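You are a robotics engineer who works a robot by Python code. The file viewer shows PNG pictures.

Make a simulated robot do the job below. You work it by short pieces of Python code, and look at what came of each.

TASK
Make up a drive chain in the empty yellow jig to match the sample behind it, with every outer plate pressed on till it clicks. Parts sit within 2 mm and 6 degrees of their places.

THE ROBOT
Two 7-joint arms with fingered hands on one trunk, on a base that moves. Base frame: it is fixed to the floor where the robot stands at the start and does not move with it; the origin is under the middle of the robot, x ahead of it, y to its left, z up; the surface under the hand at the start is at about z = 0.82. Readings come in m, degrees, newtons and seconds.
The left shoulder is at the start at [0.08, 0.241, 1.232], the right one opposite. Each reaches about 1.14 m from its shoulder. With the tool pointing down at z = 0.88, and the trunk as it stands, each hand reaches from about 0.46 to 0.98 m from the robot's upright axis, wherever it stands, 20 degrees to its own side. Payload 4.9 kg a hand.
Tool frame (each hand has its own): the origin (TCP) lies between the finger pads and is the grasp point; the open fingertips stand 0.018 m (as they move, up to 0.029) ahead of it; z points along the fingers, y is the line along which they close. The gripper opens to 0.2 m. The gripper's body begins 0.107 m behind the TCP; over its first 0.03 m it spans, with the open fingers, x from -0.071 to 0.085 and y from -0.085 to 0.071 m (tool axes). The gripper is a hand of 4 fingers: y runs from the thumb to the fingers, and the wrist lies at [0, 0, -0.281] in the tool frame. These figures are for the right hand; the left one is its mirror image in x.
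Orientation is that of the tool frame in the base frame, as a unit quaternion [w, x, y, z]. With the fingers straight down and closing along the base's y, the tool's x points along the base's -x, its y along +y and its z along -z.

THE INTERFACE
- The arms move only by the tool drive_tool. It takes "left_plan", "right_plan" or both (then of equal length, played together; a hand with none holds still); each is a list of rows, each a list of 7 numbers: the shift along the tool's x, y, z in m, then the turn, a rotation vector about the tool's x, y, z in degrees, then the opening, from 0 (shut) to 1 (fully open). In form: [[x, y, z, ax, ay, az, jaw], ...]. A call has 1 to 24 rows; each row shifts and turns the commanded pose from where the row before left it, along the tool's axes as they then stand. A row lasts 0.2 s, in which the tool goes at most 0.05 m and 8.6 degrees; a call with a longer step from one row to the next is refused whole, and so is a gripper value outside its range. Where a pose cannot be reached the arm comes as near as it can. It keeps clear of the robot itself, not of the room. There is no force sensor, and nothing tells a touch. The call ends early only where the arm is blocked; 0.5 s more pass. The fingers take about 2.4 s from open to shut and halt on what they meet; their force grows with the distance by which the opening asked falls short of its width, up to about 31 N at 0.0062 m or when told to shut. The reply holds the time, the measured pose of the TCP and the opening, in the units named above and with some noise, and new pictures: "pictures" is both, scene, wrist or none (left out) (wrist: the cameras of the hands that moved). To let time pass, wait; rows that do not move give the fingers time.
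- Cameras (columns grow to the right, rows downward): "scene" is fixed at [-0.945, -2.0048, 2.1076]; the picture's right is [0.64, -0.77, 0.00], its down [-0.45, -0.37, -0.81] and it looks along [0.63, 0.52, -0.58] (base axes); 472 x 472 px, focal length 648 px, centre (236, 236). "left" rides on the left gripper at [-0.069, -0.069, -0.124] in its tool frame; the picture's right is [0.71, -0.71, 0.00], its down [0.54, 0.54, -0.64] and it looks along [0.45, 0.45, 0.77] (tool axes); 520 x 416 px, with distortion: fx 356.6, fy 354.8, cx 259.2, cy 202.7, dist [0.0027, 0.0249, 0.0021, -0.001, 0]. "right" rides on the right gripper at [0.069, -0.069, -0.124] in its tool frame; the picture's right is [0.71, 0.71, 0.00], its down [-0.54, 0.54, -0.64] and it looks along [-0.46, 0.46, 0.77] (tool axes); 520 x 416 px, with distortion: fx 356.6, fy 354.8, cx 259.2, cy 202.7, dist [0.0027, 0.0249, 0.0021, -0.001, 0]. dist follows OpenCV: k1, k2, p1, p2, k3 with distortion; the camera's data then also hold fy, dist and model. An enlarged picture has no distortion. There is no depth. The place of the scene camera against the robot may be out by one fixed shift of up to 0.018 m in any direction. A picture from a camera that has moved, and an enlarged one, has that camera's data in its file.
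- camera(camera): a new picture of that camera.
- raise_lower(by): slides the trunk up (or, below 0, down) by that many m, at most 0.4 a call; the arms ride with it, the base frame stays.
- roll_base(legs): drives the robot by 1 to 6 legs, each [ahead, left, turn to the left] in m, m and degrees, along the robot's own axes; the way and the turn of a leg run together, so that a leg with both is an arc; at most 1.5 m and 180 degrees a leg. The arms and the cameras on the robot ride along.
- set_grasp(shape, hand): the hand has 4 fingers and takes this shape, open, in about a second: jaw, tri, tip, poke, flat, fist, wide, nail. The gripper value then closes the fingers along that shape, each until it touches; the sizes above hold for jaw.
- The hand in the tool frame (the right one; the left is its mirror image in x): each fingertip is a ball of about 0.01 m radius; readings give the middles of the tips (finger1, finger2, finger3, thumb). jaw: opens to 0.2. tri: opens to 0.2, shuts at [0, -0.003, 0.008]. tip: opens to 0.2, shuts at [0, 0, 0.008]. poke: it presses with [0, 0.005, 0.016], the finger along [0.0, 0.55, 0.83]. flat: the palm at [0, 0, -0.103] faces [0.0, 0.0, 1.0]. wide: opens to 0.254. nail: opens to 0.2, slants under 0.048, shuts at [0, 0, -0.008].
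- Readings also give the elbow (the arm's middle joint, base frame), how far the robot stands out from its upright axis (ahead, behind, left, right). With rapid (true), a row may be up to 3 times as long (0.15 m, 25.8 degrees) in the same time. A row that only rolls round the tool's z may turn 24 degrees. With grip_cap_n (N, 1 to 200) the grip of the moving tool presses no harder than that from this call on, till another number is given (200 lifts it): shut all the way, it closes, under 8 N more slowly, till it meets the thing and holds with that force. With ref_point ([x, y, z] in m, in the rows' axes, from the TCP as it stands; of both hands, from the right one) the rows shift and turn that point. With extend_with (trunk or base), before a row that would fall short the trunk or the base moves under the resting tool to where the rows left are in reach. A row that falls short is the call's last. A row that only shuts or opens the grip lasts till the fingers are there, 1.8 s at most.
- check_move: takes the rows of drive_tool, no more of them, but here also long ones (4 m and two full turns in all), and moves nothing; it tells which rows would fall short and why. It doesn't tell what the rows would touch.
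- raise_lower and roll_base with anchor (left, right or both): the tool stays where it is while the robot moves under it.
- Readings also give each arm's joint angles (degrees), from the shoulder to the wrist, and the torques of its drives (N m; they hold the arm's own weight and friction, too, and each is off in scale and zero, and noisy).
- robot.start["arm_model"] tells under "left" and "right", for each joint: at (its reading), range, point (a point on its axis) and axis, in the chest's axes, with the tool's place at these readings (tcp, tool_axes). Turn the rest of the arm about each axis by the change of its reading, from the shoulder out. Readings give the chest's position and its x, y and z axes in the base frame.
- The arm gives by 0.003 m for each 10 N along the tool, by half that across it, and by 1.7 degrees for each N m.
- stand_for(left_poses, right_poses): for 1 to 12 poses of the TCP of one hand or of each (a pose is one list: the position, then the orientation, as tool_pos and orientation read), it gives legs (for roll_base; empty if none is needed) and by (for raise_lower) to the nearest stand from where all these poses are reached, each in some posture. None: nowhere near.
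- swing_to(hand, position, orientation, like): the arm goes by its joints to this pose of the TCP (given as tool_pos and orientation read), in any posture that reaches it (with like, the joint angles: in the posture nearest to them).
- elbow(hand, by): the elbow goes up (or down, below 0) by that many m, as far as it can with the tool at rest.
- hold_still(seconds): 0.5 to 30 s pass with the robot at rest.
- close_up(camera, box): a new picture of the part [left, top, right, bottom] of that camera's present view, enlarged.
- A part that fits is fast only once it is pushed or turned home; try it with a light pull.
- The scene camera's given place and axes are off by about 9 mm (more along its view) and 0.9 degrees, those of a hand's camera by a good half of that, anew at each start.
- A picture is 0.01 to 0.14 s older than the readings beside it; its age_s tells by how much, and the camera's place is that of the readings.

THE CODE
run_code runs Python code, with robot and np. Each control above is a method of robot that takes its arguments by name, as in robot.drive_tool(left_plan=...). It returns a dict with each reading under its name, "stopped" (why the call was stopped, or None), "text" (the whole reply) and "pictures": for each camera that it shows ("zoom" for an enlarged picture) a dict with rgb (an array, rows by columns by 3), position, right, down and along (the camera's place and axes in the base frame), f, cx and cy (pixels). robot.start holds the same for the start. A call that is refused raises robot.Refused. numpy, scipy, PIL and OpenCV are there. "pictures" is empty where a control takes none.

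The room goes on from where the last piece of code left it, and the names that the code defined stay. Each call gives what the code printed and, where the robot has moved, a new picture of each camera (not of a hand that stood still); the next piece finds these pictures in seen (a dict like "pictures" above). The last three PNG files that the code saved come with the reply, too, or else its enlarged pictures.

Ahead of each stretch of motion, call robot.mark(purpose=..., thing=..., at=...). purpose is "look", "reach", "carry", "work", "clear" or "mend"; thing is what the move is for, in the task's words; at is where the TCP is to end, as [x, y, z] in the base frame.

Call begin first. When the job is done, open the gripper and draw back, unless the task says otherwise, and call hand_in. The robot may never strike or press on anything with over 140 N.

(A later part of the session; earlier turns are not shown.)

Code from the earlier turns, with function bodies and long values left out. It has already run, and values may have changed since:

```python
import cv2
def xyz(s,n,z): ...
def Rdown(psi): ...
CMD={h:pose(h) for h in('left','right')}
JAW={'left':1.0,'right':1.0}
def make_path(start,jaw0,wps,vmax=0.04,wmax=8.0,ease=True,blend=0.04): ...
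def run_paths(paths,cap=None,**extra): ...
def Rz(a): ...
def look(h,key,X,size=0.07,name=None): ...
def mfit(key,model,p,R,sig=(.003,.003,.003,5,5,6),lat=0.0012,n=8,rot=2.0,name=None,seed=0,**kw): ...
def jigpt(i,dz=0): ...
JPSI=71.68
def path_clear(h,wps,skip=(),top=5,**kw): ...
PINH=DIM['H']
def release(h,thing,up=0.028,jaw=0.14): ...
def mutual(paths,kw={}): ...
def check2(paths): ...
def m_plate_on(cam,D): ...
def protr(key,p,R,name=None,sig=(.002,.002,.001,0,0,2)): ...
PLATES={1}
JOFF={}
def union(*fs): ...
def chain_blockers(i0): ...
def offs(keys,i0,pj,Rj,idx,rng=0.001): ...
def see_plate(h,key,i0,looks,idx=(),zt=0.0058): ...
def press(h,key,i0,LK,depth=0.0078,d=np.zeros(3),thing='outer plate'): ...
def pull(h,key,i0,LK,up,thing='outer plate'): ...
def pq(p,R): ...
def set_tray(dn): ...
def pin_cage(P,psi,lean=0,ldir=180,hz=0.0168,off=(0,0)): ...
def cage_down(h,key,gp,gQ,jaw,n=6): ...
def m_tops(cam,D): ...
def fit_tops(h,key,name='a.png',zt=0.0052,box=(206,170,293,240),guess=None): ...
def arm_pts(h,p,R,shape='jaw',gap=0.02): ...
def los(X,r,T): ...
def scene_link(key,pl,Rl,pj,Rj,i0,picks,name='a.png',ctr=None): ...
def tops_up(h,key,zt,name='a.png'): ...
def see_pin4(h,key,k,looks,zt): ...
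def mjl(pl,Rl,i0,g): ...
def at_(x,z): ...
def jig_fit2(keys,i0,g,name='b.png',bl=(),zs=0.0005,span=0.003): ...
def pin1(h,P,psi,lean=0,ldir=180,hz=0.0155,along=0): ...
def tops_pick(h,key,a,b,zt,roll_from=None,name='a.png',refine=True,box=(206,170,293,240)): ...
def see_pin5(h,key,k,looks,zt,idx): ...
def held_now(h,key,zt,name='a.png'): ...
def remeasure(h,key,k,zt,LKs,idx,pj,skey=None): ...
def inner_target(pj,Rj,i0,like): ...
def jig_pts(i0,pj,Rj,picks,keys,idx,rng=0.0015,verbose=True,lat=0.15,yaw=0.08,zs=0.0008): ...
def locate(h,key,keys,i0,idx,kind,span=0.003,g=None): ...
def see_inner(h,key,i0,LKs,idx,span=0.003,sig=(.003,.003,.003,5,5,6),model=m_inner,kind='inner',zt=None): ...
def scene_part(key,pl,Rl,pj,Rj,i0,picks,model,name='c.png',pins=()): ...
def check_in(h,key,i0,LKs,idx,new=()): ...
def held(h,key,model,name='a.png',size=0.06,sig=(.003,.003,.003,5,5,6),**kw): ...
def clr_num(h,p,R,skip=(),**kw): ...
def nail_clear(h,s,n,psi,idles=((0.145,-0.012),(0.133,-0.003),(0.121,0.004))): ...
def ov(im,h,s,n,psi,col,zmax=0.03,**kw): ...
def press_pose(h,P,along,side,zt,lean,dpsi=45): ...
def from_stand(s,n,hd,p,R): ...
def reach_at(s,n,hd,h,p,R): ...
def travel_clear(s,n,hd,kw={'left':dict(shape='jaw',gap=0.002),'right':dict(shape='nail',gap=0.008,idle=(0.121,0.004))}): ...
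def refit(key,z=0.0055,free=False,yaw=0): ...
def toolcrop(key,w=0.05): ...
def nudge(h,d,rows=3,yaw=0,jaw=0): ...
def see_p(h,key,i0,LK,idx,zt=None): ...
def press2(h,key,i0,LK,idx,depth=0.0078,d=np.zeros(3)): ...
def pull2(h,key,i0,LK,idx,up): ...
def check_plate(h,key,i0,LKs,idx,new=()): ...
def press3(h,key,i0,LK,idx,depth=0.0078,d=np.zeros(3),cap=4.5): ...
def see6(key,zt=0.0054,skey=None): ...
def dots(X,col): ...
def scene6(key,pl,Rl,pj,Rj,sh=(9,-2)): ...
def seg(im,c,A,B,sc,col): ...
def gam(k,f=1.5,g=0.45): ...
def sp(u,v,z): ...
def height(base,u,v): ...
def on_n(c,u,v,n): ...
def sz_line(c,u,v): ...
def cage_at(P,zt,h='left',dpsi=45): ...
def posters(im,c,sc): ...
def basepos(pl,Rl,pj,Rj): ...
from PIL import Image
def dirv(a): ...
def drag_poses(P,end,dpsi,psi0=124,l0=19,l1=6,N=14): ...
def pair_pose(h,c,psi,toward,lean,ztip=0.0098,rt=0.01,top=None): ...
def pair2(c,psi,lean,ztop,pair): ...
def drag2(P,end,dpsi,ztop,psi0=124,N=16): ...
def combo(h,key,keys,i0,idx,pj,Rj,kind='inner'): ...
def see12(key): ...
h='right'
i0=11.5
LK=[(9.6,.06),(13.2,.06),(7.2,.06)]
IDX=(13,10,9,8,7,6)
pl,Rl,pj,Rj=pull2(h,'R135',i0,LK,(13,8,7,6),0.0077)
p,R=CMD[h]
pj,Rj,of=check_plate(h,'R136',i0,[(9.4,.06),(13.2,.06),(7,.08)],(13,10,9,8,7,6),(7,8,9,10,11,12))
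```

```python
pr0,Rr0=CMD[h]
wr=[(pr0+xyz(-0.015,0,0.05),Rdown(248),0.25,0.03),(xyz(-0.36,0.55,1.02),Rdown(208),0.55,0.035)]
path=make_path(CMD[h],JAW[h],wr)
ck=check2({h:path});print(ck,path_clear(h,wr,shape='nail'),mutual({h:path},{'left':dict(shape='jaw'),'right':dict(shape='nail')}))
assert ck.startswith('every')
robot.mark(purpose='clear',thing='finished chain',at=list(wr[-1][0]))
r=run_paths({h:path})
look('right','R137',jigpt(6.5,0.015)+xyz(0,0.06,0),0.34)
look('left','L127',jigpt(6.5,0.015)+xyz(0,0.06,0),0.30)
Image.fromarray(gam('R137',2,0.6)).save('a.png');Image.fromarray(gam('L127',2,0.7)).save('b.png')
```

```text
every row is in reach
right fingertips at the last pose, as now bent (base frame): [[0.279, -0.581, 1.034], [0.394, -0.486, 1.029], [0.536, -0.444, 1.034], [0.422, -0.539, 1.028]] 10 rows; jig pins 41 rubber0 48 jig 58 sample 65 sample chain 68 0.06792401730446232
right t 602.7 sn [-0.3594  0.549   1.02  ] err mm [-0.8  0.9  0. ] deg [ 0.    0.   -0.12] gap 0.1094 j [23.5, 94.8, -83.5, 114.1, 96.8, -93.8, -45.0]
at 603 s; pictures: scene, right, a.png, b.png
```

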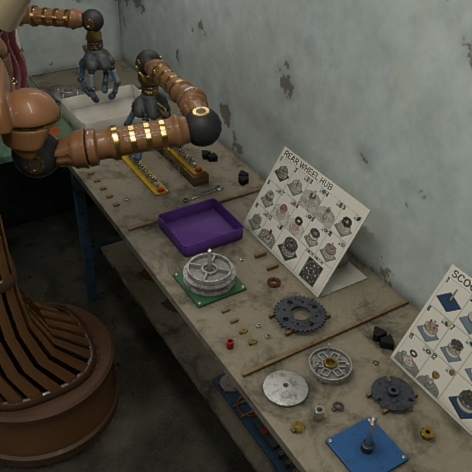

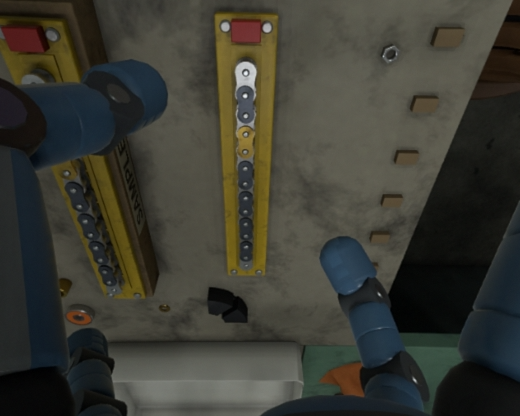

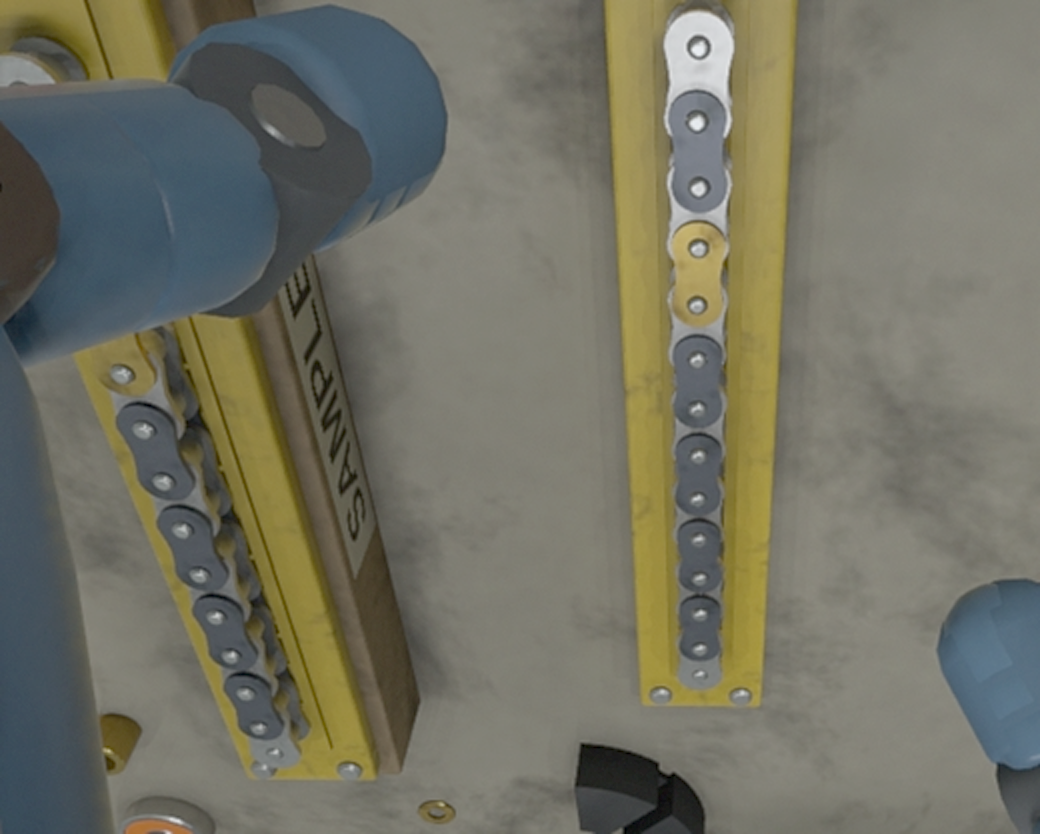

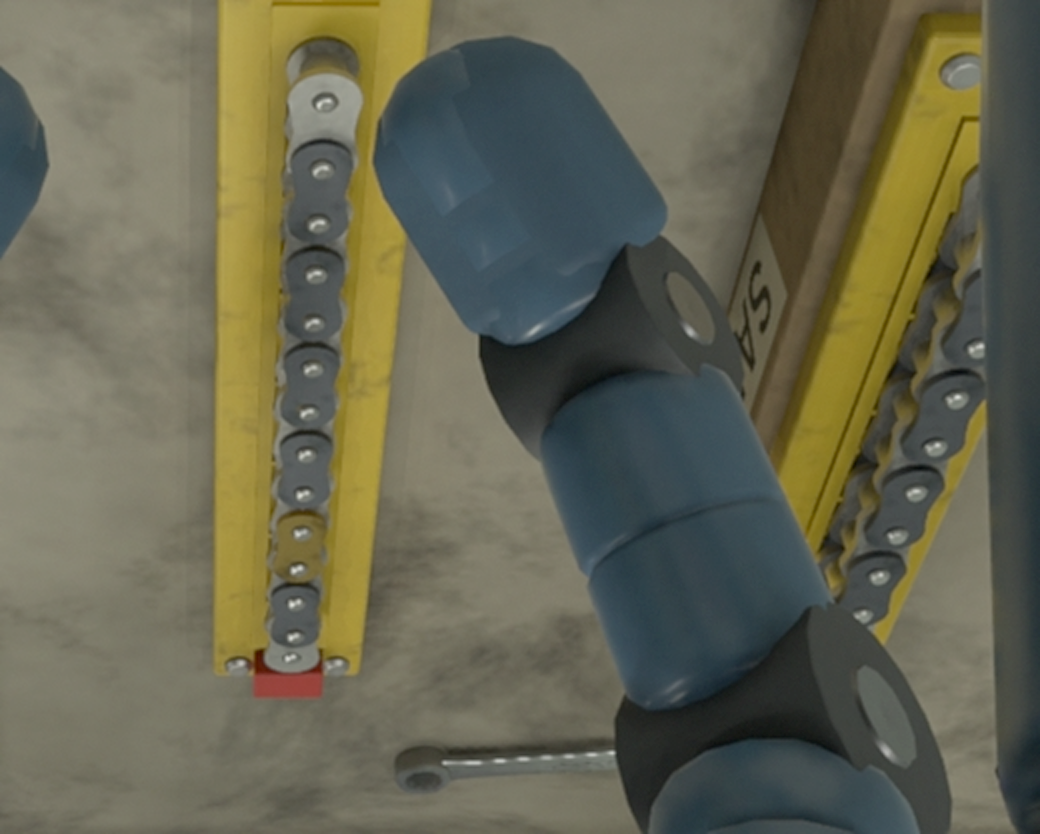

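```python
ims=[]
for k in range(1,7):
    i0=2*k-0.5
    g=np.r_[(jigpt(i0))[:2],0.8262]
    kr,kl='R138_%d'%k,'L128_%d'%k
    look('right',kr,g+[0,0,0.018],0.05);look('left',kl,g+[0,0,0.018],0.05)
    key=kr if k<=4 else kl
    q=mfit(key,m_plate_on,g+JOFF['right' if k<=4 else 'left']+[0,0,PINH-0.00312],Rz(JPSI),sig=(.004,.004,.002,3,3,3),coarse=0.005,lat=0.002)
    protr(key,q[0],q[1],'a.png')
    im=cv2.imread('a.png')[...,::-1];ims.append(cv2.resize(im,(624,500),interpolation=cv2.INTER_AREA))
Image.fromarray(np.vstack([np.hstack(ims[:3]),np.hstack(ims[3:])])).save('a.png')
c=robot.close_up(camera='scene',box=[110,130,230,210])['pictures']['zoom'];Image.fromarray(c['rgb']).resize((1200,800),Image.LANCZOS).save('b.png')
```

```text
score 0.85 fit ['R138_1'] sn [-0.3297  0.5607  0.841 ] psi 73.16 tilt [0.3 0.1] inl 146/158 sd [0.14 0.34 0.77 0.46 0.77 0.13] {}
[(0.79, np.float64(0.39)), (0.86, np.float64(1.91)), (0.86, np.float64(1.91)), (0.86, np.float64(1.91))]
fit ['R138_1'] sn [-0.3297  0.5607  0.841 ] psi 73.17 tilt [0.3 0.1] inl 147/158 sd [0.06 0.14 0.33 0.13] {'pr': np.float64(1.91)}
score 0.84 fit ['R138_2'] sn [-0.2915  0.5608  0.8408] psi 70.47 tilt [0.3 0.1] inl 148/158 sd [0.19 0.48 0.87 0.42 0.7  0.14] {}
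[(0.78, np.float64(0.56)), (0.86, np.float64(1.89)), (0.86, np.float64(1.89)), (0.86, np.float64(1.89))]
fit ['R138_2'] sn [-0.2915  0.5608  0.8409] psi 70.49 tilt [0.3 0.1] inl 147/158 sd [0.08 0.19 0.36 0.13] {'pr': np.float64(1.89)}
score 0.84 fit ['R138_3'] sn [-0.2531  0.5609  0.8414] psi 71.70 tilt [ 0.3 -0.1] inl 149/157 sd [0.27 0.7  1.04 0.42 0.69 0.17] {}
[(0.76, np.float64(0.58)), (0.86, np.float64(1.87)), (0.86, np.float64(1.87)), (0.86, np.float64(1.87))]
fit ['R138_3'] sn [-0.2531  0.5609  0.8415] psi 71.69 tilt [ 0.3 -0.1] inl 146/156 sd [0.1  0.26 0.39 0.15] {'pr': np.float64(1.87)}
score 0.91 fit ['R138_4'] sn [-0.2143  0.5608  0.8408] psi 70.75 tilt [0.3 0.3] inl 156/161 sd [0.29 0.77 0.96 0.35 0.63 0.16] {}
[(0.79, np.float64(0.57)), (0.93, np.float64(1.91)), (0.93, np.float64(1.91)), (0.93, np.float64(1.91))]
fit ['R138_4'] sn [-0.2144  0.5608  0.8409] psi 70.75 tilt [0.3 0.3] inl 156/161 sd [0.12 0.32 0.42 0.15] {'pr': np.float64(1.91)}
score 0.84 fit ['L128_5'] sn [-0.1774  0.5559  0.8414] psi 72.79 tilt [-0.3 -0.1] inl 152/158 sd [0.33 1.31 1.19 0.34 0.66 0.22] {}
[(0.74, np.float64(0.64)), (0.85, np.float64(1.92)), (0.85, np.float64(1.92)), (0.85, np.float64(1.92))]
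fit ['L128_5'] sn [-0.1772  0.5559  0.8415] psi 72.79 tilt [-0.3 -0.1] inl 151/159 sd [0.15 0.6  0.56 0.19] {'pr': np.float64(1.91)}
score 0.85 fit ['L128_6'] sn [-0.1391  0.5557  0.8416] psi 71.30 tilt [-0.5  0. ] inl 158/165 sd [0.27 1.11 1.13 0.37 0.64 0.19] {}
[(0.77, np.float64(0.64)), (0.87, np.float64(1.87)), (0.87, np.float64(1.87)), (0.87, np.float64(1.87))]
fit ['L128_6'] sn [-0.1388  0.5556  0.8419] psi 71.31 tilt [-0.5  0. ] inl 159/164 sd [0.12 0.5  0.52 0.17] {'pr': np.float64(1.87)}
at 603 s; pictures: a.png, b.png
```

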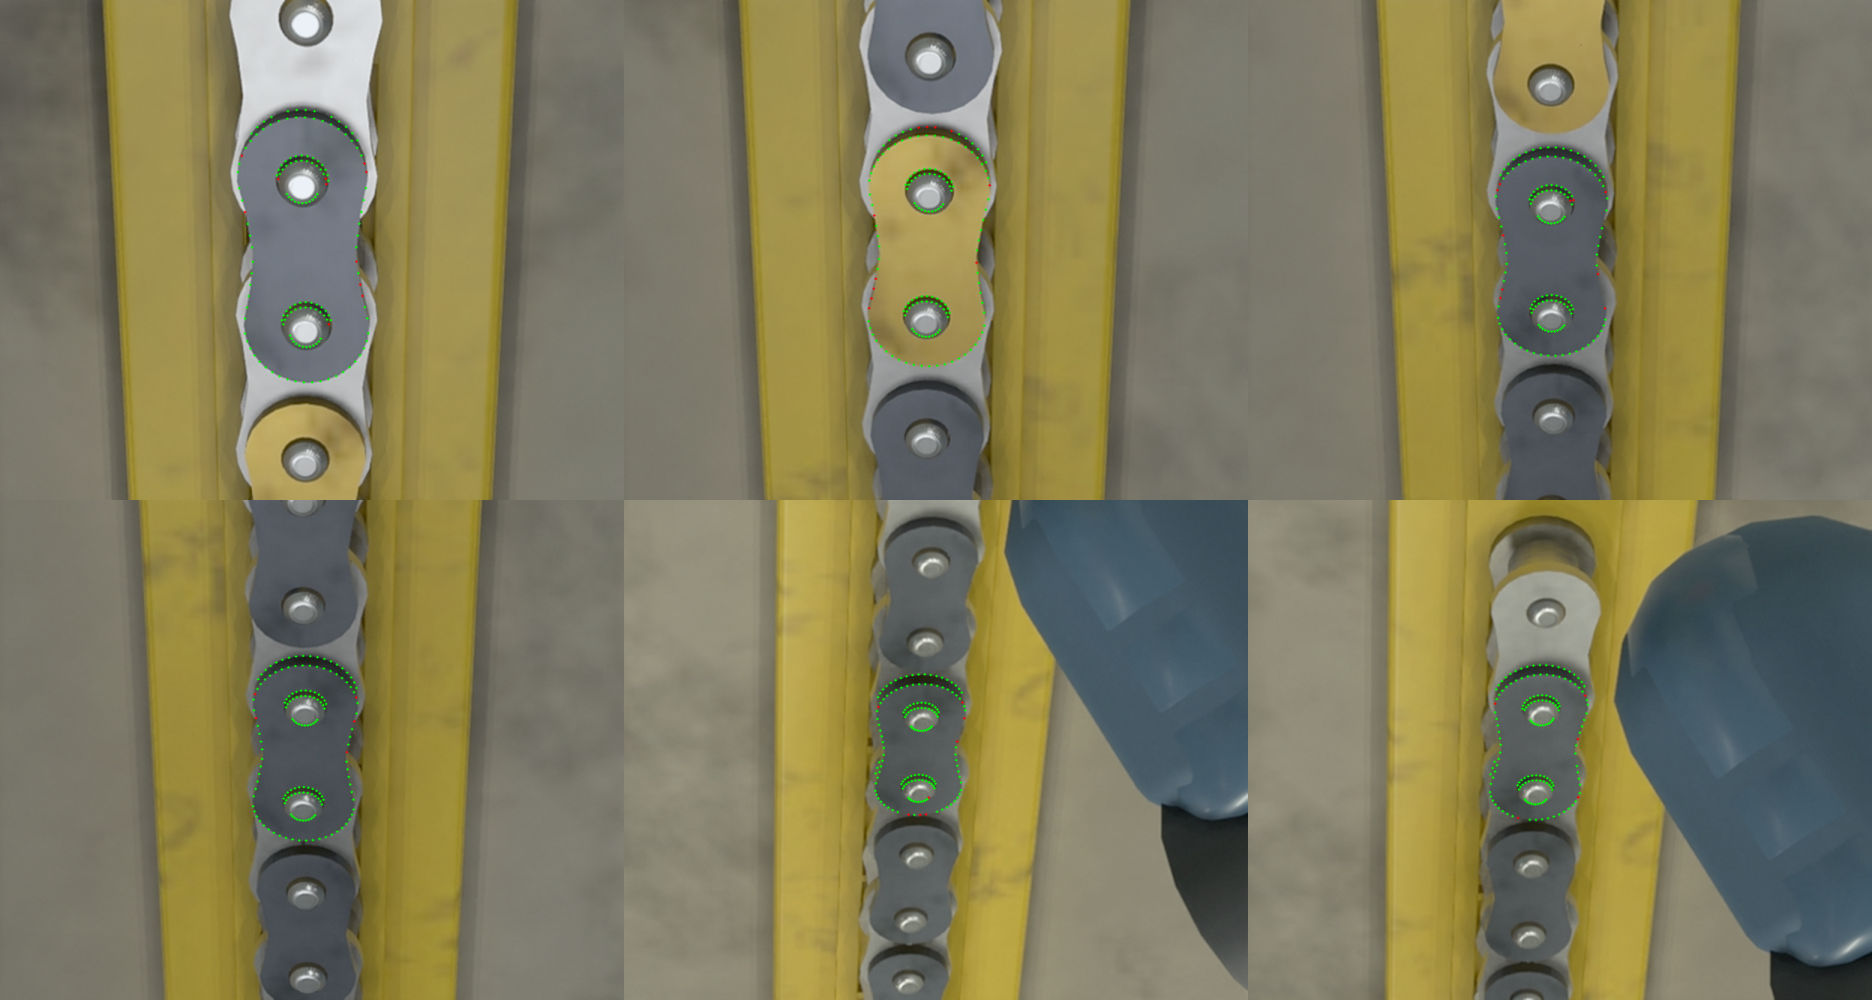

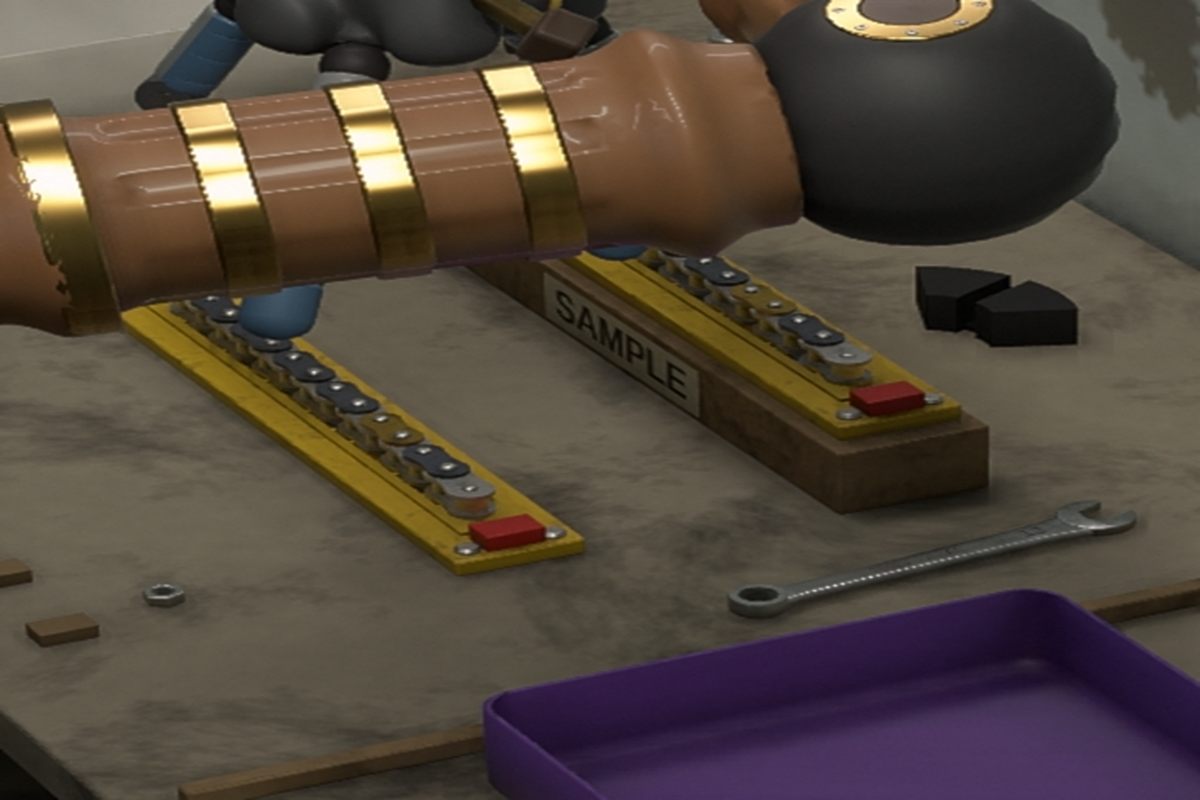

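Request:
hand_in()

```text
Handed in.
```

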